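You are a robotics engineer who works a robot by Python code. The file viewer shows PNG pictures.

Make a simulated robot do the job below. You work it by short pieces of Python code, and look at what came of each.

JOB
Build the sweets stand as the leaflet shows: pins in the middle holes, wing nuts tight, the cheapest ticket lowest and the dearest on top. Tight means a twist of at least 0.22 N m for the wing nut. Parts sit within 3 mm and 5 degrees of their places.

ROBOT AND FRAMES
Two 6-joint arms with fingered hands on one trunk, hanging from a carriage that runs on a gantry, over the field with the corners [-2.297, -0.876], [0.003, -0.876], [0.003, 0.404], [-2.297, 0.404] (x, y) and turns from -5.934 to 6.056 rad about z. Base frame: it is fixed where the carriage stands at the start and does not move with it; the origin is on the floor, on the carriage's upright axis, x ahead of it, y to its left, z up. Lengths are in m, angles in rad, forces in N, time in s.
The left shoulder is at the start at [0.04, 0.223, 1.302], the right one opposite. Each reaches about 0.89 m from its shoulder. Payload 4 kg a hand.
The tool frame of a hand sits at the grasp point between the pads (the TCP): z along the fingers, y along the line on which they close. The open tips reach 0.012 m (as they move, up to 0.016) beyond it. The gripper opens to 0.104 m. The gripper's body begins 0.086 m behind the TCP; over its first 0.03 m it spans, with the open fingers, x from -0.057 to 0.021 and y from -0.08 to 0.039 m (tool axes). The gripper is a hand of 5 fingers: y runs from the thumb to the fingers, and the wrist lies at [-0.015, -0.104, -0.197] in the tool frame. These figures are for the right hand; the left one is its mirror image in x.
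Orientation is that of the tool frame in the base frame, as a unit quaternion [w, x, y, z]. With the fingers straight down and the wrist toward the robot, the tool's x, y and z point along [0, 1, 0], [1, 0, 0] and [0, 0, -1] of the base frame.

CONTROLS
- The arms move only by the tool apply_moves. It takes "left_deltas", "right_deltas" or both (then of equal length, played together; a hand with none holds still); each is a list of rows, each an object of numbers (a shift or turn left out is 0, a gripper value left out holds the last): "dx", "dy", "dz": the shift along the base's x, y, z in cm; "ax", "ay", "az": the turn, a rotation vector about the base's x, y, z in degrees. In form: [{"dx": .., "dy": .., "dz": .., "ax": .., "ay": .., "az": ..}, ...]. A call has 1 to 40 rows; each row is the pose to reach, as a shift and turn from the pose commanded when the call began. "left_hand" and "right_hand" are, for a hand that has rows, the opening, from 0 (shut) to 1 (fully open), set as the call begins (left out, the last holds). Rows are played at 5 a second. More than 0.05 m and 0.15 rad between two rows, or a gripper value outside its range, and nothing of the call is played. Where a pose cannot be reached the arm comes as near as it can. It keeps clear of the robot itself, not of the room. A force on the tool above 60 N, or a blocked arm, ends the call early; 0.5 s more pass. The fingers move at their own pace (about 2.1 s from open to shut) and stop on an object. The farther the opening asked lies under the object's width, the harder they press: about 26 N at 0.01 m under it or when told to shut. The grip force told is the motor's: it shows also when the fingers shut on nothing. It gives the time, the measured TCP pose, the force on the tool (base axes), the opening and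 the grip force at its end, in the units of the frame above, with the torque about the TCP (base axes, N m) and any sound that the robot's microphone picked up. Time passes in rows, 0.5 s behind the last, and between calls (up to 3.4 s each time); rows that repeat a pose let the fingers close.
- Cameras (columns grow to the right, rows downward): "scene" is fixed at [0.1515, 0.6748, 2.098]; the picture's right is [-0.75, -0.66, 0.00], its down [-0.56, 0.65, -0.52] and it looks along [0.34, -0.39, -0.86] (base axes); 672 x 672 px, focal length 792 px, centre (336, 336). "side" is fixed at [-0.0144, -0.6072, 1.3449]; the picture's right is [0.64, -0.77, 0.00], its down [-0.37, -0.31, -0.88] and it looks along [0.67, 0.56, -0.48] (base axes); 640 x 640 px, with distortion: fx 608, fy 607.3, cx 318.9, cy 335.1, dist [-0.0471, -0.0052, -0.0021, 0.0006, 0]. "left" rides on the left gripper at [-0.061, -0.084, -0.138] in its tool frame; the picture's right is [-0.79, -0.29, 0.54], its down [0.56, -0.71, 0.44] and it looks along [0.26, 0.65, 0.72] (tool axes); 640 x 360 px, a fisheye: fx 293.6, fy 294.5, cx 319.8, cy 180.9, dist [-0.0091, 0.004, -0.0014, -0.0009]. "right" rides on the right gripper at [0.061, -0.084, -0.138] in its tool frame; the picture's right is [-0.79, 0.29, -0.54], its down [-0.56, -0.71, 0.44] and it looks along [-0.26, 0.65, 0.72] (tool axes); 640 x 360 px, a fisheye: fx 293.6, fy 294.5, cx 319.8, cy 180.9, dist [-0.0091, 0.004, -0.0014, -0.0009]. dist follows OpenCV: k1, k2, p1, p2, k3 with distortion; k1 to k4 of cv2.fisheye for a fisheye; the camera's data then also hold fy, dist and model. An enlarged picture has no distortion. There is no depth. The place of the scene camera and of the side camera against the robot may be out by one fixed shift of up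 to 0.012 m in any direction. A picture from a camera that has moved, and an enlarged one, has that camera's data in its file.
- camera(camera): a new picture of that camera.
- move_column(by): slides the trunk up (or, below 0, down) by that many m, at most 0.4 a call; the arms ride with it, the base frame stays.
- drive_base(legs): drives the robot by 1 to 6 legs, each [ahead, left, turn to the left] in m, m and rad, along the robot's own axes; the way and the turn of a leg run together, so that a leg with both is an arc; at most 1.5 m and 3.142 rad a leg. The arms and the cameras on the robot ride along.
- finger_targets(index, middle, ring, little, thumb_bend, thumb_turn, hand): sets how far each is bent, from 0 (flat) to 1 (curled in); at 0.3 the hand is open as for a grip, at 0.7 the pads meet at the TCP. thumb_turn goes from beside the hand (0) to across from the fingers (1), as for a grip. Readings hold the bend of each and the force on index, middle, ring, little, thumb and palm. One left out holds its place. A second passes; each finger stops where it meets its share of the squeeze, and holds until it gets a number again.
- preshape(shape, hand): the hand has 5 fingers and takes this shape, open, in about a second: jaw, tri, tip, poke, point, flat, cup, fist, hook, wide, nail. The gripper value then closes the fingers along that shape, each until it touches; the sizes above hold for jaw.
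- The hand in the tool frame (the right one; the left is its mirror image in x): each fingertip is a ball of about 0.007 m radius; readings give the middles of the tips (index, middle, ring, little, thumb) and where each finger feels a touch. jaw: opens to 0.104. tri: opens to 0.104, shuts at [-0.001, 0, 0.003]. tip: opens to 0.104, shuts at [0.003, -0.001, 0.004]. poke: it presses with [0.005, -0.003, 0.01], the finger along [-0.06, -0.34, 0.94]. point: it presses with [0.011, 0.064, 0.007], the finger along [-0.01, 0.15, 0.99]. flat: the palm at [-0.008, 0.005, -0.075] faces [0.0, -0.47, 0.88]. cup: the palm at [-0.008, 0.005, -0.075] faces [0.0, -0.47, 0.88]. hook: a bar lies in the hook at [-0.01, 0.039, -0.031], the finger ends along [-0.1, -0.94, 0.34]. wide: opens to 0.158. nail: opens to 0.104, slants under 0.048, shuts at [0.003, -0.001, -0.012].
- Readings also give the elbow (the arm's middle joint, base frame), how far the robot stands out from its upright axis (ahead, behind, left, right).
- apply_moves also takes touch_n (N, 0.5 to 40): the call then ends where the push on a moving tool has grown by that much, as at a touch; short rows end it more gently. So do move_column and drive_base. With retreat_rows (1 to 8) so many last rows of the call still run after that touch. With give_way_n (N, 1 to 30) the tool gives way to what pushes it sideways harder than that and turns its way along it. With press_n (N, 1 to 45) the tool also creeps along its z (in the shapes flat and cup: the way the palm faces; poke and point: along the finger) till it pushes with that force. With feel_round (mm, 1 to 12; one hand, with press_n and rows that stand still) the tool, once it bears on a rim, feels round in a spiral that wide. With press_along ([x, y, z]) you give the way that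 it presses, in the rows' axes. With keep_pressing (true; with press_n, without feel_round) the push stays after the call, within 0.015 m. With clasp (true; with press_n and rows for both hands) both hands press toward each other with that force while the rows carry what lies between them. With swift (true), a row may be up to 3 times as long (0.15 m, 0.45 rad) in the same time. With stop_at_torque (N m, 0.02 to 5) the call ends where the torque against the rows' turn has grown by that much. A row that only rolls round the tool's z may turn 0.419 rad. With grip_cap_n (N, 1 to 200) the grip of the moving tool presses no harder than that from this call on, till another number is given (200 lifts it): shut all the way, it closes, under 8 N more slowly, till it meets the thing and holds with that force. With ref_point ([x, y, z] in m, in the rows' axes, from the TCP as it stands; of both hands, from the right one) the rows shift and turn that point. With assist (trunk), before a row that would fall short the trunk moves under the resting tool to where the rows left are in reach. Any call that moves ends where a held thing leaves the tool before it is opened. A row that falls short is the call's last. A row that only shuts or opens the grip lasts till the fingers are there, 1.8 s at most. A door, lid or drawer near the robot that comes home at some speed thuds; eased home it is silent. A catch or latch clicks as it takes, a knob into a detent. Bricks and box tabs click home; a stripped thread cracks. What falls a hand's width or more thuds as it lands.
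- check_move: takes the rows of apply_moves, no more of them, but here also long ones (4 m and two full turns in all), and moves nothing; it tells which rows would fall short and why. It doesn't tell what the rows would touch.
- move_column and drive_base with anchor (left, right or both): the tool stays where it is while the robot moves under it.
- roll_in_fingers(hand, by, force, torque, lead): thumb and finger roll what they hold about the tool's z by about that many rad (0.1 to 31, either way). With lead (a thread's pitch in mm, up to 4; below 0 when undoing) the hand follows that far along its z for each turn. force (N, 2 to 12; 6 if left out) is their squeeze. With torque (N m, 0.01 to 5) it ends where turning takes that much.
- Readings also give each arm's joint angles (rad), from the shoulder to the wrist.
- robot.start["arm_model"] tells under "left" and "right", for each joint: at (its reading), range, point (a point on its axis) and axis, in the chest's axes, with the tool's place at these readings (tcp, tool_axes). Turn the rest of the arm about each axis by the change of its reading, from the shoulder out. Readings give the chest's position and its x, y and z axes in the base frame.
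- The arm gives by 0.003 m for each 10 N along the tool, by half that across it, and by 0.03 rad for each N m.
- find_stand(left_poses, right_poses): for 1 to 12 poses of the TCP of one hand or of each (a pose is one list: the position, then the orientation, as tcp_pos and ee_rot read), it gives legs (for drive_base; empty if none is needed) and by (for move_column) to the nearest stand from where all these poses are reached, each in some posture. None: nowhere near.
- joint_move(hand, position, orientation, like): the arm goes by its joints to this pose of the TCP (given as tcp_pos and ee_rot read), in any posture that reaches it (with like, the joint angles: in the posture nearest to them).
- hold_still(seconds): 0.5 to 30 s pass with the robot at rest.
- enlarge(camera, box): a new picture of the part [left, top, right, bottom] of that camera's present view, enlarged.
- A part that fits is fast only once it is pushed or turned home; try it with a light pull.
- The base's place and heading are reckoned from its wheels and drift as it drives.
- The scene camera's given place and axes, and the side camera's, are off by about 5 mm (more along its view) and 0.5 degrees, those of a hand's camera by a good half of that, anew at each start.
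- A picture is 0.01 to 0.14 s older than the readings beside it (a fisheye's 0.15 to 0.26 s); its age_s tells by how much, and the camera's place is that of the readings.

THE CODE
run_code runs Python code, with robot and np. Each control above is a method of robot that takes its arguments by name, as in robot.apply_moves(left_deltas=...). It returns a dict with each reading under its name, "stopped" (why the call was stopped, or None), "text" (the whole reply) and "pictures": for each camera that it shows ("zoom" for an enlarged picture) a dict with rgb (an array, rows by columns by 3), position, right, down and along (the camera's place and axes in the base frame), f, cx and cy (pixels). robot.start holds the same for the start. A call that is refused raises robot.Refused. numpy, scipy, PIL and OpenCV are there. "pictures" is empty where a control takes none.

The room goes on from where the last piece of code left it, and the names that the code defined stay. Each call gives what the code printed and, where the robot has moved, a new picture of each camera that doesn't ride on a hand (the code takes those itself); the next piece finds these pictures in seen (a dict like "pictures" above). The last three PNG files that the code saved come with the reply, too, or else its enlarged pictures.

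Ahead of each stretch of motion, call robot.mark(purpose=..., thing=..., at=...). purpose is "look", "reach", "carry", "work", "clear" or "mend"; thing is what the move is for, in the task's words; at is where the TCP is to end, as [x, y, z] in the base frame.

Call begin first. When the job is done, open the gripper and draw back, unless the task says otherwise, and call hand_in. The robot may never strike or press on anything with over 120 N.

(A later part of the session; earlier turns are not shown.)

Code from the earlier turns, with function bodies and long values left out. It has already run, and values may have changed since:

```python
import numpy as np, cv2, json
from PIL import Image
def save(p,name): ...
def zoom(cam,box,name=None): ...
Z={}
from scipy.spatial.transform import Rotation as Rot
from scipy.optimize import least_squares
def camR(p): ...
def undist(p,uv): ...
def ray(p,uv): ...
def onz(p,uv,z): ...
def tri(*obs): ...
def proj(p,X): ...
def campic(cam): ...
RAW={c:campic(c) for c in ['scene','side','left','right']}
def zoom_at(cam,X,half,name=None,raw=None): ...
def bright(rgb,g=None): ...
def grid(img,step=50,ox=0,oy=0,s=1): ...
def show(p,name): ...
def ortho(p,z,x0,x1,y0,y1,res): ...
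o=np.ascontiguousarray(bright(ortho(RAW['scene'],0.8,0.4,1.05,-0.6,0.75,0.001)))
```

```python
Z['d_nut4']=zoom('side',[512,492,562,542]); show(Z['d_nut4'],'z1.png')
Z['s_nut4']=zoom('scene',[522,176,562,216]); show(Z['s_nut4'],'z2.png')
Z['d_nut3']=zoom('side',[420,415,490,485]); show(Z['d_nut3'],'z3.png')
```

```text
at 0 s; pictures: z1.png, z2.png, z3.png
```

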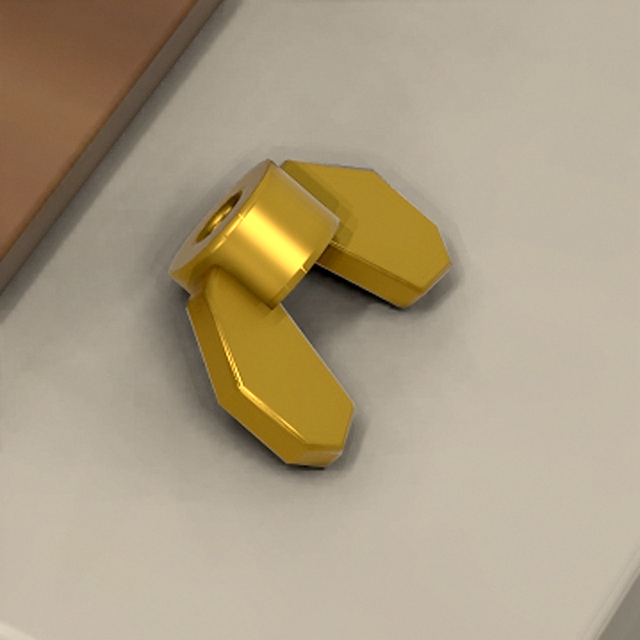

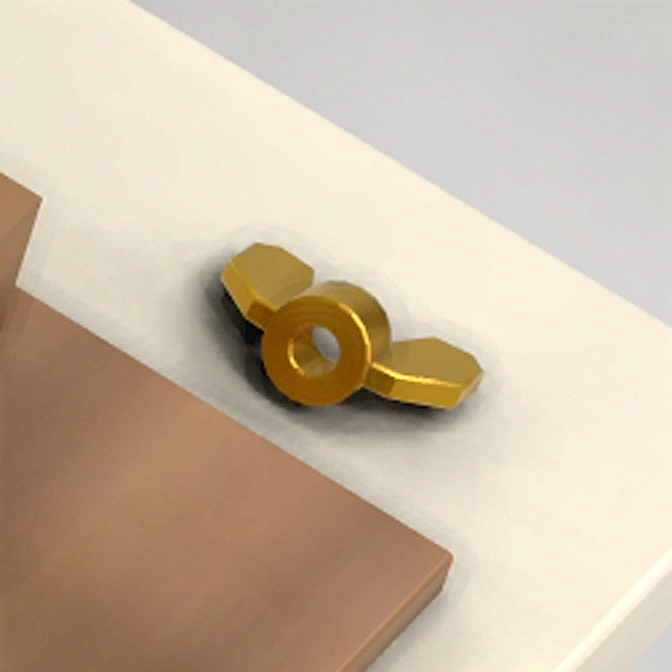

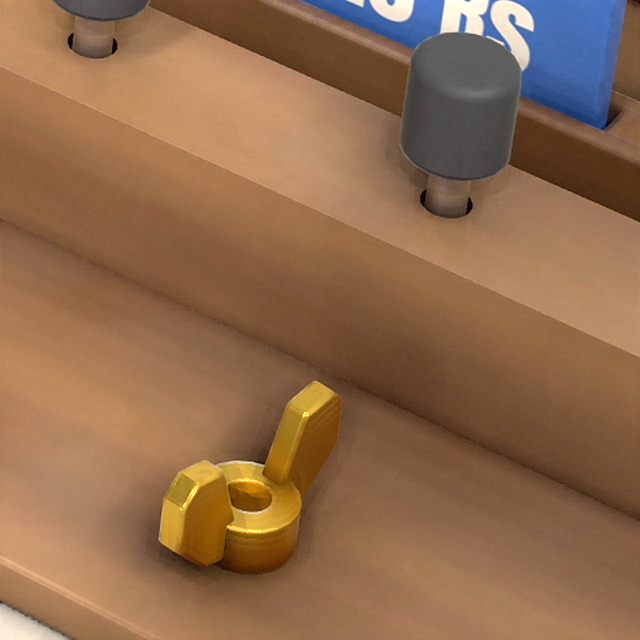

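```python
for k,p in Z.items(): p['cam']={'s':'scene','d':'side','l':'left','r':'right'}[k[0]]
for k,p in RAW.items(): p['cam']=k
def blob(p,uv,r=10,dark=True):
    g=p['rgb'].astype(float).sum(2); u,v=uv
    for _ in range(3):
        u0,v0=int(round(u)),int(round(v)); w=g[v0-r:v0+r+1,u0-r:u0+r+1]
        if not dark: w=-w
        bg=np.median(np.r_[w[0],w[-1],w[:,0],w[:,-1]]); th=bg-0.35*(bg-np.percentile(w,3))
        m=(w<th).astype(np.uint8); n,lab=cv2.connectedComponents(m)
        ids=[(np.sum(lab==i),i) for i in range(1,n)]
        pts=np.argwhere(lab==max(ids)[1])[:,::-1].astype(np.int32)
        M=cv2.moments(cv2.convexHull(pts)); u=u0-r+M['m10']/M['m00']; v=v0-r+M['m01']/M['m00']
    return np.array([u,v])
OBS={}
def add(name,*obs):
    OBS[name]=[]
    for o in obs:
        uv=blob(Z[o[0]],o[1],o[2]) if len(o)>2 else np.array(o[1],float)
        OBS[name].append((Z[o[0]],uv))
    if len(obs)>1: X,e=tri(*OBS[name]); print(name,X,e*1000)
add('red_fr',('s_red',(601,240),14),('d_red',(341,409),18),('r_trays',(286,303),16))
add('red_br',('s_red',(402,104),14),('d_red',(546,272),14),('r_trays',(449,194),14))
add('red_fl',('s_red',(266,546),14),('r_b1',(352,407),9))
add('red_cfr',('s_red',(657,239)),('d_red',(356,453)),('r_trays',(299,357)))
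add('red_cbr',('s_red',(398,64)),('d_red',(621,267)),('r_trays',(502,206)))
add('p1h1',('s_posts',(392,410),10),('d_posts',(105,265),7))
add('p1h2',('s_posts',(441,364),10),('d_posts',(128,277),7),('l_posts',(246,450),12))
add('p1h3',('s_posts',(489,318),10),('d_posts',(153,290),7),('l_posts',(309,422),12))
add('p2h1',('s_posts',(350,333),10),('d_posts',(167,252),7),('l_posts',(175,371),11))
add('p2h2',('s_posts',(395,285),10),('d_posts',(194,262),7),('l_posts',(227,339),11))
add('p2h3',('s_posts',(438,237),10),('d_posts',(222,272),7),('l_posts',(281,305),11))
add('p3h1',('s_posts',(262,264),10),('d_posts',(231,226),7),('l_posts',(127,271),9))
add('p3h2',('s_posts',(307,218),10),('d_posts',(257,236),7),('l_posts',(173,241),9))
add('p3h3',('s_posts',(353,172),10),('d_posts',(283,246),7),('l_posts',(221,211),9))
add('p4h1',('s_posts',(184,201),10),('d_posts',(287,205),6),('l_posts',(93,195),8))
add('p4h2',('s_posts',(232,158),10),('d_posts',(311,215),6),('l_posts',(135,169),8))
add('p4h3',('s_posts',(279,116),10),('d_posts',(335,225),6),('l_posts',(179,142),8))
add('rack_fl',('s_rack',(352,586)),('d_rack',(27,298)),('r_rack',(150,312)))
add('rack_fr',('s_rack',(629,296)),('d_rack',(444,512)))
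add('rack_br',('s_rack',(320,105)),('d_rack',(605,298)),('r_rack',(608,275)))
add('rack_bl',('s_rack',(36,374)),('r_rack',(360,103)))
add('w_tfr',('s_white',(651,235)),('d_white',(398,549)))
add('w_tbr',('s_white',(370,78)),('d_white',(586,263)))
add('w_tfl',('s_white',(341,550)),('r_trays',(340,437)))
add('w_tbl',('s_white',(52,377)),('r_trays',(525,258)))
add('base_nl',('d_posts',(251,398)),('l_b1',(427,545)))
```

```text
red_fr [ 0.8313 -0.0944  0.8146] [2.2176 3.6998 2.1113]
red_br [ 0.9721 -0.0931  0.8151] [2.6515 3.87   1.7351]
red_fl [0.8307 0.1557 0.8146] [1.0295 1.0295]
red_cfr [ 0.8101 -0.1148  0.8139] [2.0718 3.7405 2.3682]
red_cbr [ 0.993  -0.1128  0.8155] [2.1401 3.894  2.0819]
p1h1 [0.5764 0.5274 0.8199] [3.0023 3.0023]
p1h2 [0.5731 0.4888 0.8199] [5.5404 2.5637 5.0701]
p1h3 [0.5719 0.4536 0.8203] [5.6139 2.3843 5.0432]
p2h1 [0.6226 0.5095 0.8193] [5.6037 2.8866 5.2071]
p2h2 [0.6243 0.4742 0.8196] [5.6353 2.7075 5.1686]
p2h3 [0.6259 0.439  0.8202] [5.6622 2.4981 5.0837]
p3h1 [0.6886 0.5148 0.819 ] [5.5318 3.1336 5.1999]
p3h2 [0.6892 0.4795 0.8194] [5.5813 2.8997 5.2447]
p3h3 [0.6897 0.4443 0.8197] [5.6932 2.8264 5.224 ]
p4h1 [0.7492 0.5189 0.8186] [5.5135 3.3034 5.2821]
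p4h2 [0.7479 0.4836 0.8189] [5.7607 3.3925 5.3828]
p4h3 [0.7469 0.4483 0.8193] [5.671  2.9729 5.3595]
rack_fl [ 0.5301 -0.1953  0.8023] [1.4759 3.4079 2.7446]
rack_fr [ 0.5283 -0.4433  0.8049] [1.7533 1.7533]
rack_br [ 0.7323 -0.4454  0.808 ] [1.6138 2.7459 2.5183]
rack_bl [ 0.7376 -0.1978  0.8025] [1.0235 1.0235]
w_tfr [ 0.7993 -0.4182  0.8151] [1.7964 1.7964]
w_tbr [ 0.9827 -0.4086  0.8161] [2.8168 2.8168]
w_tfl [ 0.7881 -0.152   0.8132] [1.0278 1.0278]
w_tbl [ 0.9719 -0.1415  0.8144] [0.0078 0.0078]
base_nl [0.5263 0.2674 0.809 ] [0.5687 0.5687]
at 0 s; pictures: none, as the robot has not moved
```

```python
CAMS=['scene','side','left','right']
CORR={c:np.zeros(6) for c in CAMS}
def cp(p,corr=None):
    c=(corr or CORR)[p['cam']]; R=camR(p); q=dict(p)
    q['position']=np.array(p['position'])+R@c[:3]; R2=R@Rot.from_rotvec(c[3:]).as_matrix()
    q['right'],q['down'],q['along']=R2.T; return q
LEVEL=[['red_fr','red_br','red_fl','red_cfr','red_cbr','w_tfr','w_tbr','w_tfl','w_tbl'],[n for n in OBS if n[0]=='p' and n[2]=='h'],['rack_fl','rack_fr','rack_br','rack_bl']]
SIG={'scene':[.007,.007,.009,.007,.007,.007],'side':[.007,.007,.009,.007,.007,.007],'left':[.002,.002,.003,.004,.004,.004],'right':[.002,.002,.003,.004,.004,.004]}
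def ba():
    names=list(OBS); X0=np.array([tri(*[(cp(p),uv) for p,uv in OBS[n]])[0] for n in names])
    def f(x,verb=False):
        corr={c:x[6*i:6*i+6] for i,c in enumerate(CAMS)}; X=dict(zip(names,x[24:].reshape(-1,3))); r=[]; cache={}
        for n in names:
            e=[]
            for p,uv in OBS[n]:
                if id(p) not in cache: cache[id(p)]=cp(p,corr)
                e+=list(proj(cache[id(p)],X[n])[0]-uv)
            s=0.5 if ('h' in n or n in('red_fr','red_br','red_fl')) else 1.5
            r+=list(np.array(e)/s)
            if verb: print(n,X[n],np.round(e,1))
        for g in LEVEL:
            z=np.array([X[n][2] for n in g]); r+=list((z-z.mean())/0.0002)
        for c in CAMS: r+=list(corr[c]/SIG[c])
        return np.array(r)
    x0=np.r_[np.concatenate([CORR[c] for c in CAMS]),X0.ravel()]
    s=least_squares(f,x0,loss='soft_l1',x_scale=0.001,max_nfev=30); f(s.x,True)
    for i,c in enumerate(CAMS): CORR[c]=s.x[6*i:6*i+6]; print(c,CORR[c][:3]*1000,np.degrees(CORR[c][3:]))
    return dict(zip(names,s.x[24:].reshape(-1,3)))
PT=ba()
```

```text
red_fr [ 0.8281 -0.0982  0.8136] [-0.   0.1  0.1  0.1  0.  -0. ]
red_br [ 0.9687 -0.0968  0.8136] [ 0.   0.2 -0.1 -0.   0.3 -0. ]
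red_fl [0.8253 0.152  0.8136] [-0.  -0.1 -0.2  0.2]
red_cfr [ 0.8065 -0.1187  0.8136] [ 0.9 -0.4  0.2 -0.4 -0.3 -0.5]
red_cbr [ 0.9898 -0.1164  0.8136] [-0.4 -0.7 -0.1  0.1 -0.6  0.6]
p1h1 [0.5729 0.5206 0.8191] [-0.  -0.  -0.1  0.1]
p1h2 [0.5719 0.4856 0.8191] [-0.1 -0.1  0.1  0.1  0.   0.1]
p1h3 [0.5709 0.4505 0.8191] [ 0.1  0.  -0.1  0.2 -0.1 -0.1]
p2h1 [0.6211 0.5061 0.8191] [-0.  -0.   0.2 -0.  -0.   0.1]
p2h2 [0.623  0.4711 0.819 ] [ 0.1 -0.1  0.  -0.1 -0.1  0.1]
p2h3 [0.6248 0.436  0.8191] [ 0.   0.1 -0.   0.1 -0.  -0.1]
p3h1 [0.6867 0.5113 0.8191] [-0.1  0.   0.1 -0.   0.2  0.1]
p3h2 [0.6876 0.4763 0.8191] [-0.1 -0.  -0.1  0.   0.1 -0. ]
p3h3 [0.6884 0.4412 0.8191] [ 0. -0.  0. -0. -0.  0.]
p4h1 [0.7468 0.5153 0.8191] [-0.1  0.  -0.1 -0.   0.1 -0.1]
p4h2 [0.746  0.4803 0.819 ] [ 0.2  0.1  0.2 -0.2 -0.1  0. ]
p4h3 [0.7452 0.4452 0.819 ] [ 0.1 -0.1 -0.2 -0.  -0.1 -0.1]
rack_fl [ 0.5274 -0.199   0.8038] [ 0.6 -0.9 -0.3 -2.1 -0.2  0.2]
rack_fr [ 0.527  -0.4487  0.8038] [ 0.2  0.6  0.4 -0.4]
rack_br [ 0.732  -0.4496  0.8039] [-1.   0.7  0.7  2.6 -0.4 -0.2]
rack_bl [ 0.7317 -0.199   0.8038] [-0.4 -1.4 -2.2  1.1]
w_tfr [ 0.7977 -0.4232  0.8136] [ 0.3 -1.4 -0.4  0. ]
w_tbr [ 0.9811 -0.4129  0.8136] [-0.2  0.4  0.2  0.1]
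w_tfl [ 0.7827 -0.1537  0.8136] [ 0.3  1.6  0.9 -0.5]
w_tbl [ 0.966  -0.1433  0.8136] [ 0.1 -1.3 -1.1  0.2]
base_nl [0.5288 0.2665 0.8052] [-0.2  0.1  0.  -0.1]
scene [ 2.7503 -3.0884  5.6106] [-0.1513  0.1466 -0.3252]
side [ 5.3357  3.0578 -2.3422] [ 0.0381 -0.0359 -0.008 ]
left [-1.2503 -0.701   0.0386] [ 0.0571 -0.0973 -0.0752]
right [-0.9226  0.7916 -0.4898] [-0.2609 -0.0074 -0.0308]
at 0 s; pictures: none, as the robot has not moved
```

```python
def zat(cam,X,half,name=None):
    raw=campic(cam); raw['cam']=cam; p=cp(raw)
    X=np.array(X,float); c=(X-p['position'])@camR(p)
    # box around the sphere of radius half
    pts=X+half*np.array([s*a for a in (p['right'],p['down']) for s in (-1,1)]); uv=proj(p,pts); c0=proj(p,X)[0]
    h=max(np.abs(uv-c0).max(),8); H,W=raw['rgb'].shape[:2]
    box=[max(0,c0[0]-h),max(0,c0[1]-h),min(W,c0[0]+h),min(H,c0[1]+h)]
    z=zoom(cam,np.round(box)); z['cam']=cam
    if name: show(z,name)
    return z
Z['d_sock']=zat('side',[0.55,0.27,0.82],0.06,'z1.png')
Z['s_sock']=zat('scene',[0.60,0.0,0.82],0.04,'z2.png')
Z['l_sock']=zat('left',[0.55,0.27,0.82],0.05,'z3.png')
```

```text
at 0 s; pictures: z1.png, z2.png, z3.png
```

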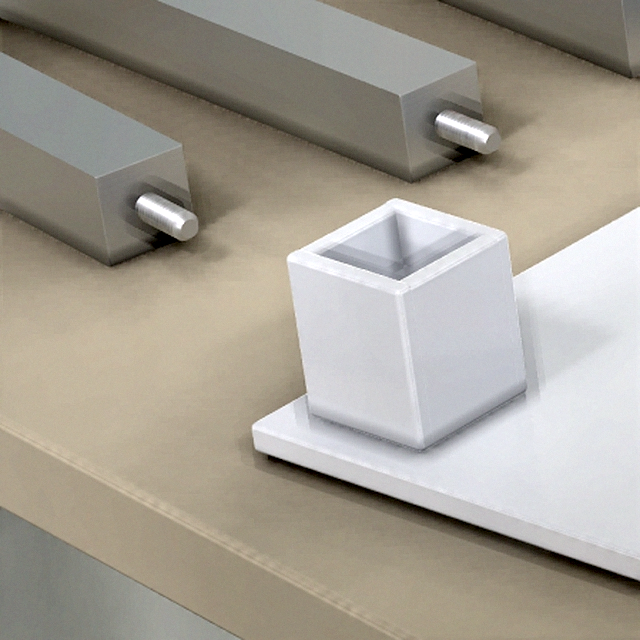

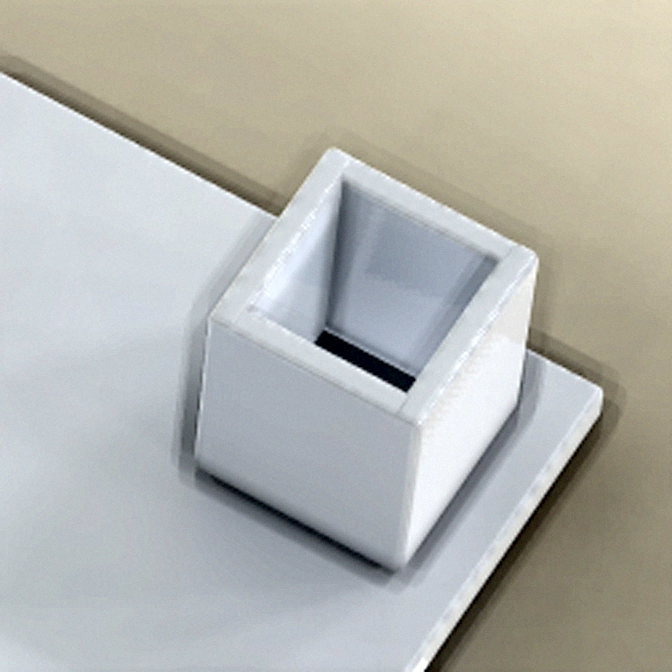

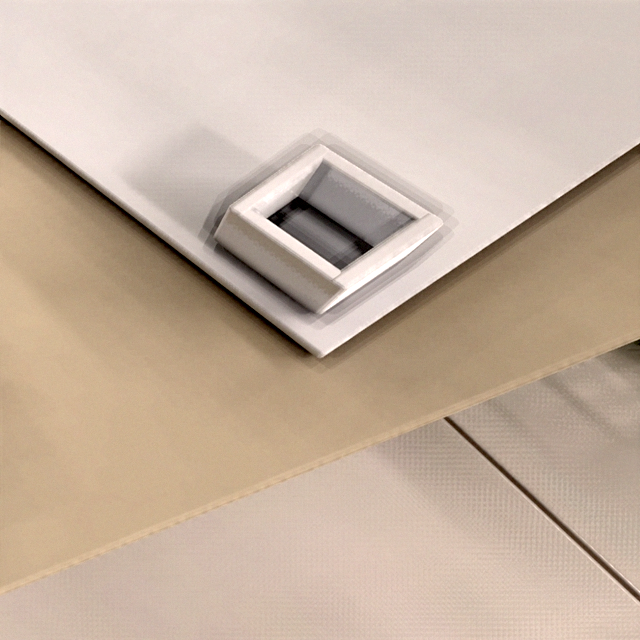

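```python
from scipy.ndimage import map_coordinates, gaussian_filter
def box(c,s): c=np.array(c,float);s=np.array(s,float)/2; return np.array([c-s,c+s])
def bx(x0,x1,y0,y1,z0,z1): return np.array([[min(x0,x1),min(y0,y1),min(z0,z1)],[max(x0,x1),max(y0,y1),max(z0,z1)]],float)
def tube(cx,cy,ox,oy,ix,iy,z0,z1):
    return [bx(cx-ox/2,cx-ix/2,cy-oy/2,cy+oy/2,z0,z1),bx(cx+ix/2,cx+ox/2,cy-oy/2,cy+oy/2,z0,z1),bx(cx-ix/2,cx+ix/2,cy-oy/2,cy-iy/2,z0,z1),bx(cx-ix/2,cx+ix/2,cy+iy/2,cy+oy/2,z0,z1)]
def inside(B,P): return ((P[:,None]>B[None,:,0])&(P[:,None]<B[None,:,1])).all(2).any(1)
def occl(B,P,o,eps=0.0007):
    d=o-P; L=np.linalg.norm(d,axis=1); d=d/L[:,None]; d[np.abs(d)<1e-9]=1e-9
    t0=(B[None,:,0]+1e-5-P[:,None])/d[:,None]; t1=(B[None,:,1]-1e-5-P[:,None])/d[:,None]
    tn=np.minimum(t0,t1).max(2); tf=np.maximum(t0,t1).min(2)
    return ((tf>np.maximum(tn,0)+1e-5)&(tf>eps*0.1)).any(1)
def edge_samples(B,step=0.003,concave=False):
    S=[]
    for bi,b in enumerate(B):
        for ax in range(3):
            a1,a2=[a for a in range(3) if a!=ax]; L=b[1,ax]-b[0,ax]
            if L<0.005: continue
            n=int(min(max(L/step,2),30))
            for s1 in (0,1):
                for s2 in (0,1):
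                    for t in (0.0015+(L-0.003)*(np.arange(n)+.5)/n)/L:
                        w=np.zeros(3);w[ax]=t;w[a1]=s1;w[a2]=s2; S.append((bi,ax,*w))
    S=np.array(S); bi=S[:,0].astype(int); ax=S[:,1].astype(int); W=S[:,2:]
    P=B[bi,0]*(1-W)+B[bi,1]*W; cnt=np.zeros(len(P)); I=np.eye(3)
    for s1 in (-1,1):
        for s2 in (-1,1): cnt+=inside(B,P+1e-4*(s1*I[(ax+1)%3]+s2*I[(ax+2)%3]))
    k=(cnt==1)|((cnt==3)&concave)
    return bi[k],ax[k],W[k]
def T_(pos,R=None):
    T=np.eye(4);T[:3,3]=pos
    if R is not None: T[:3,:3]=R
    return T
def Rz(d): return Rot.from_euler('z',d,degrees=True).as_matrix()
def Ry(d): return Rot.from_euler('y',d,degrees=True).as_matrix()
def Rx(d): return Rot.from_euler('x',d,degrees=True).as_matrix()
def ap(T,P): return np.array(P,float)@T[:3,:3].T+T[:3,3]
inv=np.linalg.inv
def smooth(p):
    if '_g' not in p: p['_g']=gaussian_filter(p['rgb'].astype(np.float32),(1,1,0))
    return p['_g']
def find_edges(p,q,Pw,Dw,rng,minc=1.5):
    uv=proj(q,Pw); t=proj(q,Pw+Dw*0.001)-uv; tl=np.linalg.norm(t,axis=1); t/=tl[:,None]+1e-9; n=np.c_[-t[:,1],t[:,0]]
    H,Wd=p['rgb'].shape[:2]; s=np.arange(-rng-1,rng+1.01,0.5); g=smooth(p); prof=0
    for a in (-3,-1.5,0,1.5,3):
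        xy=uv[:,None]+n[:,None]*s[None,:,None]+t[:,None]*a
        prof=prof+np.stack([map_coordinates(g[...,c],[xy[...,1],xy[...,0]],order=1,mode='nearest') for c in range(3)],-1)/5
    gr=np.linalg.norm(prof[:,2:]-prof[:,:-2],axis=2); ss=s[1:-1]
    i=np.argmax(gr*np.exp(-0.5*(ss/rng)**2),1); i=np.clip(i,1,len(ss)-2); r=np.arange(len(i))
    a,b,c=gr[r,i-1],gr[r,i],gr[r,i+1]; off=ss[i]+0.25*np.clip((a-c)/np.minimum(a-2*b+c,-1e-6),-2,2)
    ok=(b>minc)&(b>=a)&(b>=c)&(uv[:,0]>3)&(uv[:,0]<Wd-4)&(uv[:,1]>3)&(uv[:,1]<H-4)
    return uv+n*off[:,None],n,ok
def pxmm(q,X):
    X=np.array(X,float); d=X-q['position']; d/=np.linalg.norm(d); a=np.cross(d,[0.3,0.5,0.8]);a/=np.linalg.norm(a); b=np.cross(d,a)
    u=proj(q,[X,X+a*.001,X+b*.001]); return np.sqrt(abs(np.linalg.det(u[1:]-u[0])))
def fit(model,par,free,pics,rngs=(2.5,1.5,0.8,0.6),keep=None,step=0.003,verb=True,prior=None,mask=None):
    """model(par)->(boxes,T[,occluders]); rngs in mm"""
    par=dict(par); par0=dict(par)
    for rg in rngs:
        m=model(par); B,T=np.array(m[0]),m[1]; bi,ax,W=edge_samples(B,step); P=B[bi,0]*(1-W)+B[bi,1]*W; data=[]
        Bo=B if len(m)<3 else np.concatenate([B,np.array(m[2])])
        for p in pics:
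            q=cp(p); vis=~occl(Bo,P,ap(inv(T),q['position']))
            if keep is not None: vis&=keep(P)
            Pw=ap(T,P); vis&=((Pw-q['position'])@q['along']>0.01); uv=proj(q,Pw); H,Wd=p['rgb'].shape[:2]
            vis&=(uv[:,0]>3)&(uv[:,0]<Wd-4)&(uv[:,1]>3)&(uv[:,1]<H-4)
            if 'hide' in p:
                for poly in p['hide']: vis&=np.array([cv2.pointPolygonTest(np.array(poly,np.float32),(float(a),float(b)),False)<0 for a,b in np.nan_to_num(uv)])
            idx=np.where(vis)[0]
            if len(idx)==0: continue
            k=pxmm(q,Pw[idx].mean(0)); e,n,ok=find_edges(p,q,Pw[idx],T[:3,:3].T[ax[idx]],max(rg*k,1.5))
            data.append((q,idx[ok],e[ok],n[ok],k))
        def f(x):
            pp=dict(par); pp.update(zip(free,x)); m=model(pp); B2,T2=np.array(m[0]),m[1]; P2=ap(T2,B2[bi,0]*(1-W)+B2[bi,1]*W)
            r=[((proj(q,P2[idx])-e)*n).sum(1)/k/0.25 for q,idx,e,n,k in data if len(idx)]
            r.append(np.array([(pp[a]-par0[a])/(prior or {}).get(a,10.0) for a in free]))
            return np.concatenate(r)
        s=least_squares(f,[par[a] for a in free],loss='cauchy',f_scale=max(1,rg),x_scale=[0.001 if a not in('yaw','rx','ry','rz') else 0.3 for a in free],max_nfev=20); par.update(zip(free,s.x))
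    if verb:
        r=f(s.x)[:-len(free)]*0.25
        print({a:round(float(par[a]),4) for a in free},'n',[len(d[1]) for d in data],'med mm %.2f'%np.median(np.abs(r)))
    return par
def draw(p,items,name=None,img=None):
    q=cp(p); img=np.ascontiguousarray(bright(p['rgb'])) if img is None else img
    for m in items:
        B,T=np.array(m[0]),m[1]; bi,ax,W=edge_samples(B,0.001); P=B[bi,0]*(1-W)+B[bi,1]*W
        vis=~occl(B,P,ap(inv(T),q['position'])); Pw=ap(T,P[vis]); Pw=Pw[(Pw-q['position'])@q['along']>0.01]
        for u,v in proj(q,Pw):
            if abs(u)<5000 and abs(v)<5000: cv2.circle(img,(int(round(u)),int(round(v))),1,(0,255,0),-1)
    if name: Image.fromarray(img).save(name)
    return img
def pose(p): return T_([p['x'],p['y'],p['z']],Rz(p['yaw'])@Ry(p.get('ry',0))@Rx(p.get('rx',0)))
def m_base(p):  # origin: plate top centre; front at -x
    B=[bx(-p['D']/2,p['D']/2,-p['W']/2,p['W']/2,-p['t'],0)]
    for sx in(-1,1):
        for sy in(-1,1): B+=tube(sx*p['a'],sy*p['b'],p['so'],p['so'],p['si'],p['si'],0,p['sh'])
    B+=tube(p['hx'],0,p['ho'],p['hl'],p['hi'],p['hli'],p['h0'],p['h1'])
    return B,pose(p)
for k,uv in [('d_sock',(288,258)),('d_sock',(401,294)),('d_sock',(508,234)),('d_sock',(395,198))]: print(onz(cp(Z[k]),uv,0.835))
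print(tri((cp(Z['d_sock']),(401,294)),(cp(Z['l_sock']),(444,220))),tri((cp(Z['d_sock']),(288,258)),(cp(Z['l_sock']),(343,290))))
print([onz(cp(Z['s_sock']),uv,0.835) for uv in [(208,318),(333,148),(538,252),(418,425)]], onz(cp(Z['s_sock']),(603,388),0.805))
print([onz(cp(Z['s_base']),uv,0.818) for uv in [(125,314),(199,220),(218,230),(144,326)]])
```

```text
[0.5444 0.2696 0.835 ]
[0.5489 0.2415 0.835 ]
[0.5769 0.2462 0.835 ]
[0.5726 0.2749 0.835 ]
(array([0.5427, 0.2324, 0.8404]), array([0.0002, 0.0002])) (array([0.5382, 0.2606, 0.8402]), array([0.0004, 0.0004]))
[array([0.6073, 0.0157, 0.835 ]), array([ 0.6113, -0.0124,  0.835 ]), array([ 0.584 , -0.0171,  0.835 ]), array([0.5795, 0.0109, 0.835 ])] [ 0.5763 -0.0235  0.805 ]
[array([0.7419, 0.1877, 0.818 ]), array([0.7528, 0.1189, 0.818 ]), array([0.7407, 0.1168, 0.818 ]), array([0.7293, 0.1863, 0.818 ])]
at 0 s; pictures: none, as the robot has not moved
```

```python
c1=np.mean([onz(cp(Z['d_sock']),uv,0.8403) for uv in [(288,258),(401,294),(508,234),(395,198)]],0)
c2=np.mean([onz(cp(Z['s_sock']),uv,0.8403) for uv in [(208,318),(333,148),(538,252),(418,425)]],0)
d=c1-c2; yaw=np.degrees(np.arctan2(-d[0],d[1])); print(c1,c2,np.linalg.norm(d),yaw)
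cen=(c1+c2)/2+Rz(yaw)@[0.0703,0,0]
pb=dict(x=cen[0],y=cen[1],z=0.8052,yaw=yaw+180,D=0.183,W=0.291,t=0.004,a=0.0703,b=0.125,so=0.029,si=0.021,sh=0.035,hx=-0.098,ho=0.013,hl=0.07,hi=0.005,hli=0.062,h0=0.0,h1=0.014)
Z['s_hold']=zat('scene',[0.74,0.15,0.815],0.055); Z['l_hold']=zat('left',[0.74,0.15,0.815],0.06); Z['r_hold']=zat('right',[0.74,0.15,0.815],0.06)
Z['s_sock2']=zat('scene',[0.735,0.02,0.82],0.04); Z['d_sock2']=zat('side',[0.70,0.27,0.82],0.06); Z['l_sock2']=zat('left',[0.70,0.27,0.82],0.05)
bp=[Z[k] for k in ['d_sock','s_sock','l_sock','s_hold','l_hold','s_sock2','d_sock2','l_sock2','r_b1']]
pb=fit(m_base,pb,['x','y','z','yaw','D','W','a','b','so','si','sh','hx','ho','hl','hi','hli','h1','t'],bp)
def mont(imgs,name,cols=2,size=500):
    imgs=[cv2.resize(i,(size,size),interpolation=cv2.INTER_AREA) if i.shape[0]==i.shape[1] else cv2.copyMakeBorder(cv2.resize(i,(size,int(size*i.shape[0]/i.shape[1]))),0,size-int(size*i.shape[0]/i.shape[1]),0,0,0) for i in imgs]
    while len(imgs)%cols: imgs.append(np.zeros_like(imgs[0]))
    Image.fromarray(np.vstack([np.hstack(imgs[i:i+cols]) for i in range(0,len(imgs),cols)])).save(name)
mont([draw(Z[k],[m_base(pb)]) for k in ['d_sock','s_sock','l_sock','s_hold','l_hold','r_hold']],'z1.png',3)
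```

```text
[0.5547 0.249  0.8403] [0.5937 0.0021 0.8403] 0.24989857253549966 8.96868116003776
{'x': 0.6432, 'y': 0.1366, 'z': 0.8065, 'yaw': 189.1028, 'D': 0.1846, 'W': 0.294, 'a': 0.0702, 'b': 0.1249, 'so': 0.0283, 'si': 0.0215, 'sh': 0.0342, 'hx': -0.0991, 'ho': 0.014, 'hl': 0.0684, 'hi': 0.0064, 'hli': 0.0629, 'h1': 0.0126, 't': 0.0043} n [69, 79, 84, 97, 95, 86, 66, 90, 256] med mm 0.11
at 0 s; pictures: z1.png
```

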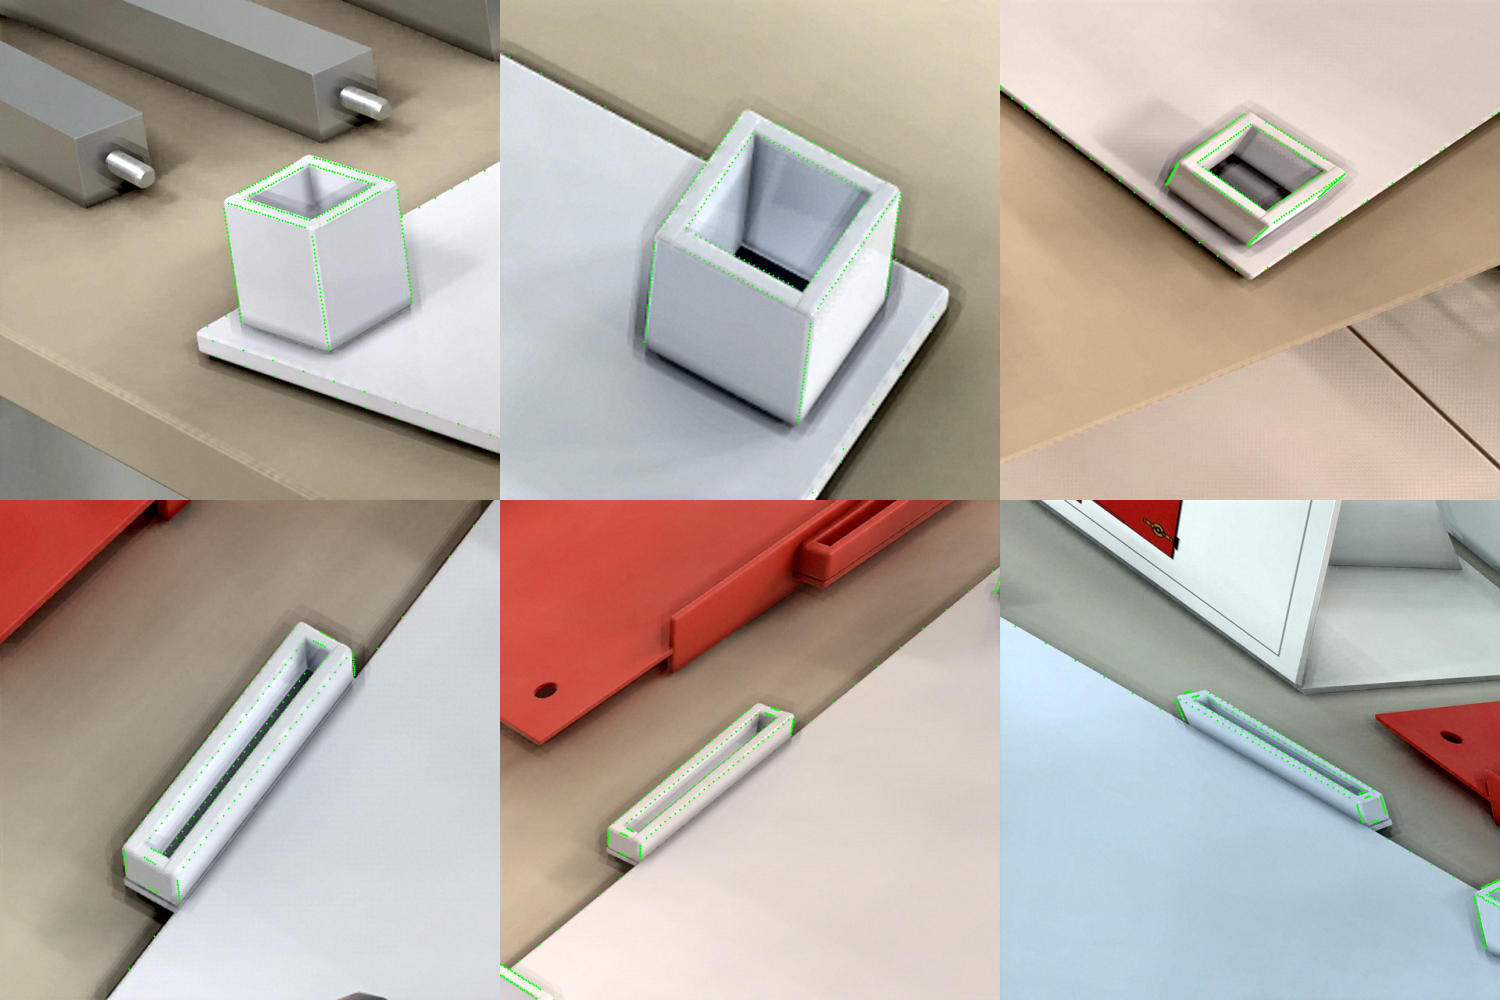

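```python
def m_post(p): # origin at middle hole centre, z toward the stud, holes along y; lying: handled by rx, ry
    return [bx(-p['s']/2,p['s']/2,-p['s']/2,p['s']/2,-p['lo'],p['hi'])],pose(p)
POST={}
pp_=[Z['s_posts'],Z['d_posts'],Z['l_posts'],Z['d_sock']]
for i in (1,2,3,4):
    d=PT['p%dh1'%i]-PT['p%dh3'%i]; yaw=np.degrees(np.arctan2(-d[0],d[1])); c=PT['p%dh2'%i]
    p=dict(x=c[0],y=c[1],z=0.809,yaw=yaw,rx=90,s=0.02,lo=0.13,hi=0.13)
    p=fit(m_post,p,['s','lo','hi','z'],pp_,rngs=(6,3,1.5,0.8)); POST[i]=p; print(i,p['x'],p['y'],yaw)
mont([draw(k,[m_post(POST[i]) for i in POST]) for k in pp_],'z1.png',2,640)
def m_red(p): # origin plate top centre
    B=[bx(-p['D']/2,p['D']/2,-p['W']/2,p['W']/2,-p['t'],0)]
    for s in(-1,1): B.append(bx(s*p['l0'],s*p['l1'],-p['ll']/2,p['ll']/2,p['lz0'],p['lz1']))
    B+=tube(p['hx'],0,p['ho'],p['hl'],p['hi'],p['hli'],p['h0'],p['h1'])
    B+=tube(p['gx'],0,p['go'],p['gl'],p['gi'],p['gli'],0,p['g1'])
    return B,pose(p)
d=PT['red_fl']-PT['red_fr']; yaw=np.degrees(np.arctan2(-d[0],d[1])); c=(PT['red_fl']+PT['red_br'])/2
pr=dict(x=c[0],y=c[1],z=0.8136,yaw=yaw,D=0.183,W=0.29,t=0.003,l0=0.092,l1=0.095,ll=0.17,lz0=-0.014,lz1=0.016,hx=-0.102,ho=0.014,hl=0.069,hi=0.006,hli=0.062,h0=-0.003,h1=0.012,gx=0.07,go=0.014,gl=0.17,gi=0.006,gli=0.162,g1=0.016)
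Z['l_red']=zat('left',[0.86,0.05,0.82],0.12)
rp=[Z['s_red'],Z['d_red'],Z['r_trays'],Z['l_hold'],Z['l_red'],Z['r_b1']]
mont([draw(k,[m_red(pr)]) for k in rp],'z2.png',3,640)
```

```text
{'s': 0.0201, 'lo': 0.1299, 'hi': 0.1302, 'z': 0.8094} n [101, 101, 69, 25] med mm 0.07
1 0.5718974450665089 0.4855567038835513 -1.6592765408416192
{'s': 0.0201, 'lo': 0.13, 'hi': 0.1304, 'z': 0.8093} n [70, 102, 68, 45] med mm 0.07
2 0.6229983899903057 0.47105599607615084 3.036463079621123
{'s': 0.0201, 'lo': 0.13, 'hi': 0.1302, 'z': 0.8092} n [80, 110, 77, 13] med mm 0.05
3 0.6875505424064745 0.4762956989075544 1.3691222716918563
{'s': 0.0202, 'lo': 0.1299, 'hi': 0.1302, 'z': 0.8092} n [73, 97, 85] med mm 0.06
4 0.7459595125674158 0.48026106334162455 -1.3253076216092687
at 0 s; pictures: z1.png, z2.png
```

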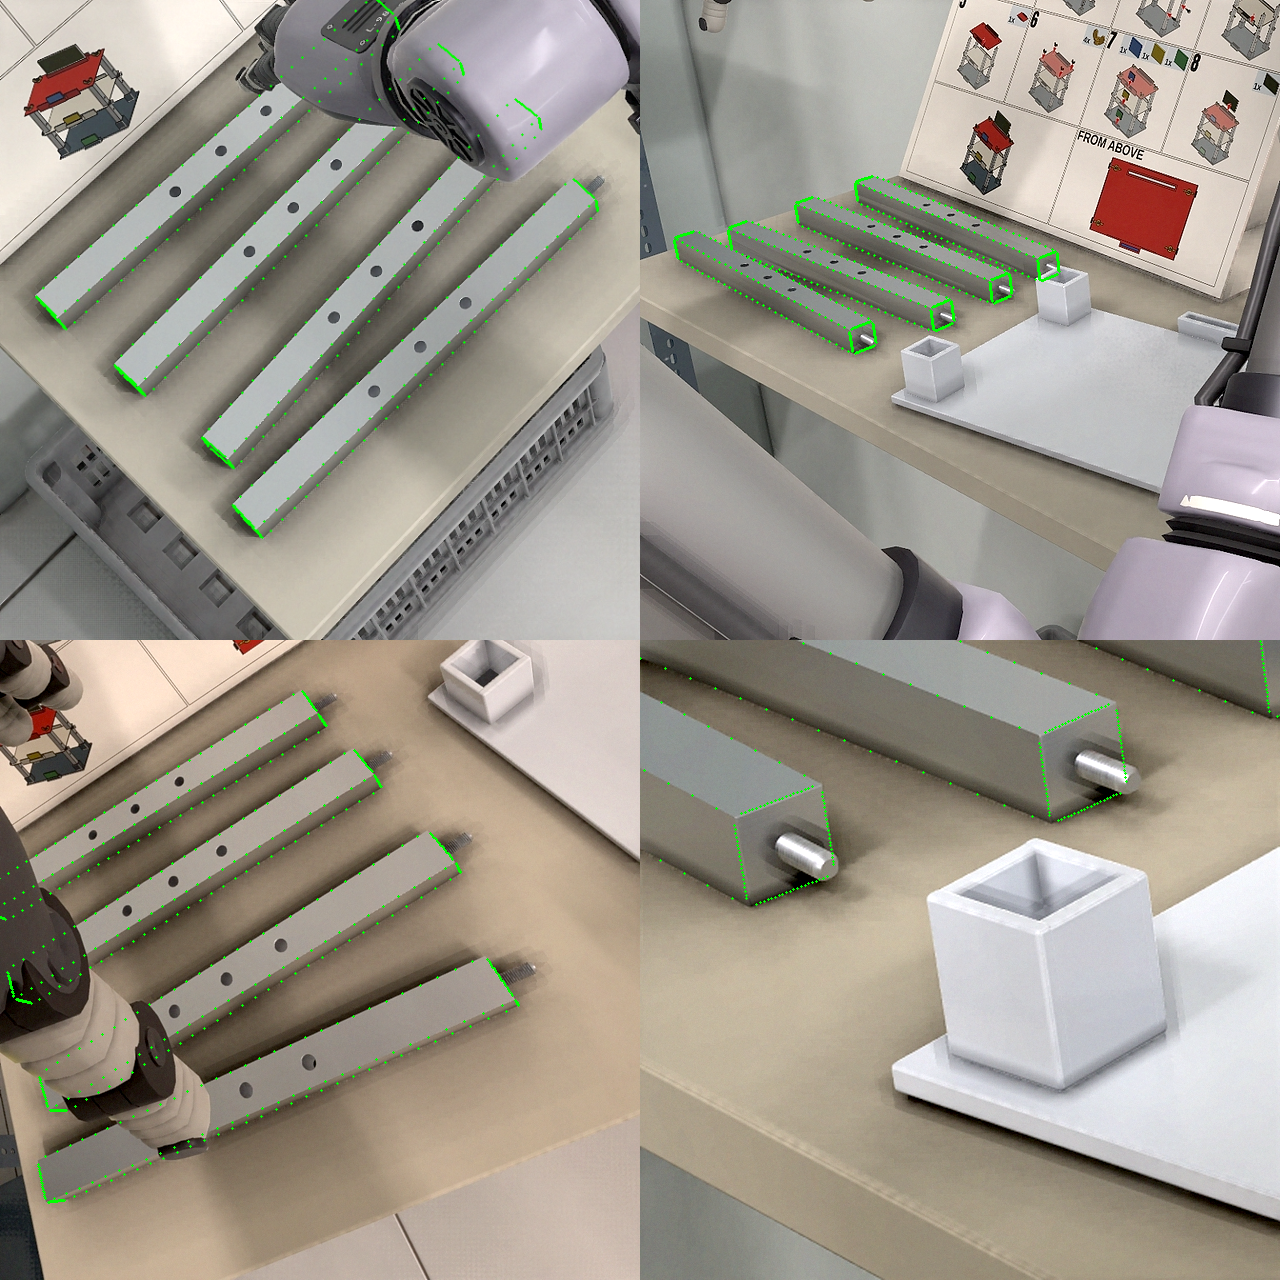

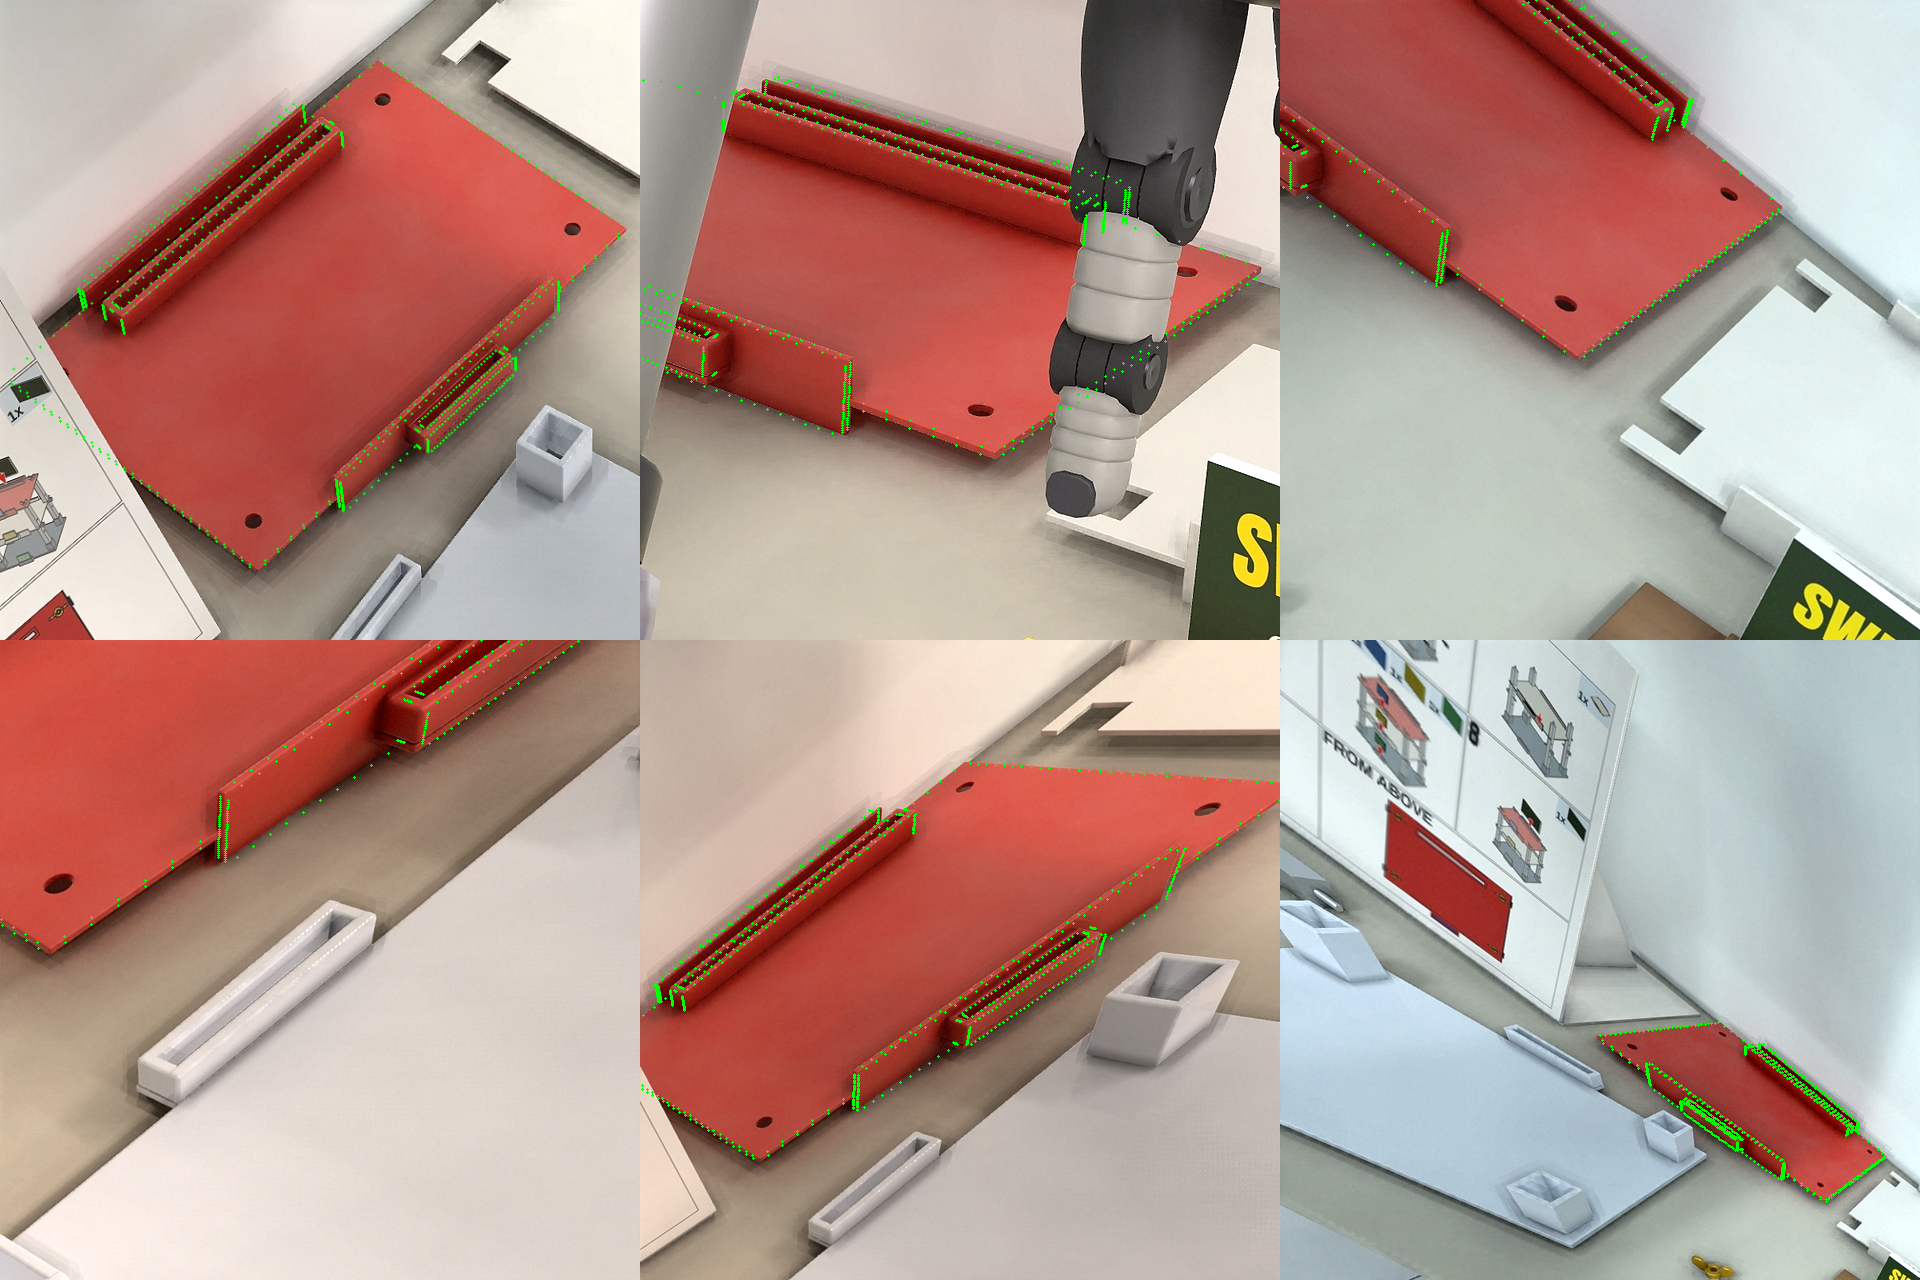

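```python
pr=fit(m_red,pr,[k for k in pr if k not in ('x','y','yaw')],rp,rngs=(2,1.5,0.8,0.6))
def m_white(p):
    D,W,t=p['D']/2,p['W']/2,p['t']; n0,n1,ny=p['n0'],p['n1'],p['ny']
    B=[bx(-D,D,-ny,ny,-t,0)]
    for s in(-1,1):
        B+=[bx(-n0,n0,s*ny,s*W,-t,0),bx(n1,D,s*ny,s*W,-t,0),bx(-n1,-D,s*ny,s*W,-t,0)]
        B.append(bx(s*p['l0'],s*p['l1'],-p['ll']/2,p['ll']/2,p['lz0'],p['lz1']))
    B+=tube(p['hx'],0,p['ho'],p['hl'],p['hi'],p['hli'],p['h0'],p['h1'])
    return B,pose(p)
c=np.mean([PT[k] for k in ['w_tfr','w_tbr','w_tfl','w_tbl']],0); d=PT['w_tfl']-PT['w_tfr']; yaw=np.degrees(np.arctan2(-d[0],d[1]))
pw={k:pr[k] for k in ['D','t','l0','l1','ll','lz0','lz1','hx','ho','hl','hi','hli','h0','h1']}; pw.update(x=c[0],y=c[1],z=0.8136,yaw=yaw,W=0.27,n0=0.058,n1=0.082,ny=0.113)
wp=[Z['s_white'],Z['d_white'],Z['r_trays'],Z['s_rack'],Z['r_rack'],Z['d_rack']]
pw=fit(m_white,pw,list(pw),wp,rngs=(3,1.5,0.8,0.6))
def m_card(p): return [bx(-p['t']/2,p['t']/2,-p['w']/2,p['w']/2,-p['h'],0)],pose(p)
S,Dk,Rk=cp(Z['s_rack']),cp(Z['d_rack']),cp(Z['r_rack'])
CARD={}
for n,a,b,h in [('head',((136,225),(281,55)),((325,51),(541,148)),0.07),('yellow',((178,366),(191,141)),((249,298),(282,175)),0.024),('blue',((268,280),(303,186)),((336,215),(403,223)),0.024),('green',((353,199),(426,236)),((418,135),(537,277)),0.024)]:
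    A=tri((S,a[0]),(Dk,a[1]))[0];B_=tri((S,b[0]),(Dk,b[1]))[0]; c=(A+B_)/2
    p=dict(x=c[0]+0.002,y=c[1],z=c[2],yaw=0,ry=0,t=0.004,w=np.linalg.norm(A-B_),h=h)
    CARD[n]=fit(m_card,p,['x','y','z','yaw','ry','t','w'],[Z['s_rack'],Z['d_rack'],Z['r_rack']],rngs=(2,1.5,0.8,0.6),keep=lambda P:P[:,2]>-h+0.003)
mont([draw(k,[m_white(pw)]+[m_card(c) for c in CARD.values()]) for k in wp],'z2.png',3,640)
```

```text
{'z': 0.8137, 'D': 0.1847, 'W': 0.29, 't': 0.0024, 'l0': 0.0916, 'l1': 0.0946, 'll': 0.1707, 'lz0': -0.0145, 'lz1': 0.0161, 'hx': -0.0997, 'ho': 0.0139, 'hl': 0.069, 'hi': 0.0061, 'hli': 0.0616, 'h0': -0.0059, 'h1': 0.0096, 'gx': 0.0701, 'go': 0.0154, 'gl': 0.1691, 'gi': 0.0071, 'gli': 0.1623, 'g1': 0.0159} n [262, 94, 82, 54, 198, 308] med mm 0.10
{'D': 0.1846, 't': 0.0024, 'l0': 0.0918, 'l1': 0.094, 'll': 0.1702, 'lz0': -0.015, 'lz1': 0.0159, 'hx': -0.0994, 'ho': 0.0137, 'hl': 0.0694, 'hi': 0.0065, 'hli': 0.0625, 'h0': -0.0064, 'h1': 0.0091, 'x': 0.8822, 'y': -0.2832, 'z': 0.8136, 'yaw': 3.177, 'W': 0.2703, 'n0': 0.0587, 'n1': 0.0817, 'ny': 0.1136} n [299, 169, 112, 134, 148, 152] med mm 0.08
{'x': 0.7144, 'y': -0.3241, 'z': 0.8972, 'yaw': -0.0143, 'ry': -0.8602, 't': 0.0059, 'w': 0.1596} n [108, 83, 87] med mm 0.08
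{'x': 0.6615, 'y': -0.2488, 'z': 0.8512, 'yaw': -0.0642, 'ry': -2.9813, 't': 0.005, 'w': 0.0601} n [50, 56, 54] med mm 0.04
{'x': 0.6614, 'y': -0.3239, 'z': 0.8511, 'yaw': 0.0194, 'ry': -3.0229, 't': 0.005, 'w': 0.0601} n [45, 49, 55] med mm 0.06
{'x': 0.6613, 'y': -0.3993, 'z': 0.8512, 'yaw': -0.0182, 'ry': -3.5299, 't': 0.0048, 'w': 0.06} n [34, 51, 36] med mm 0.06
at 0 s; pictures: z2.png
```

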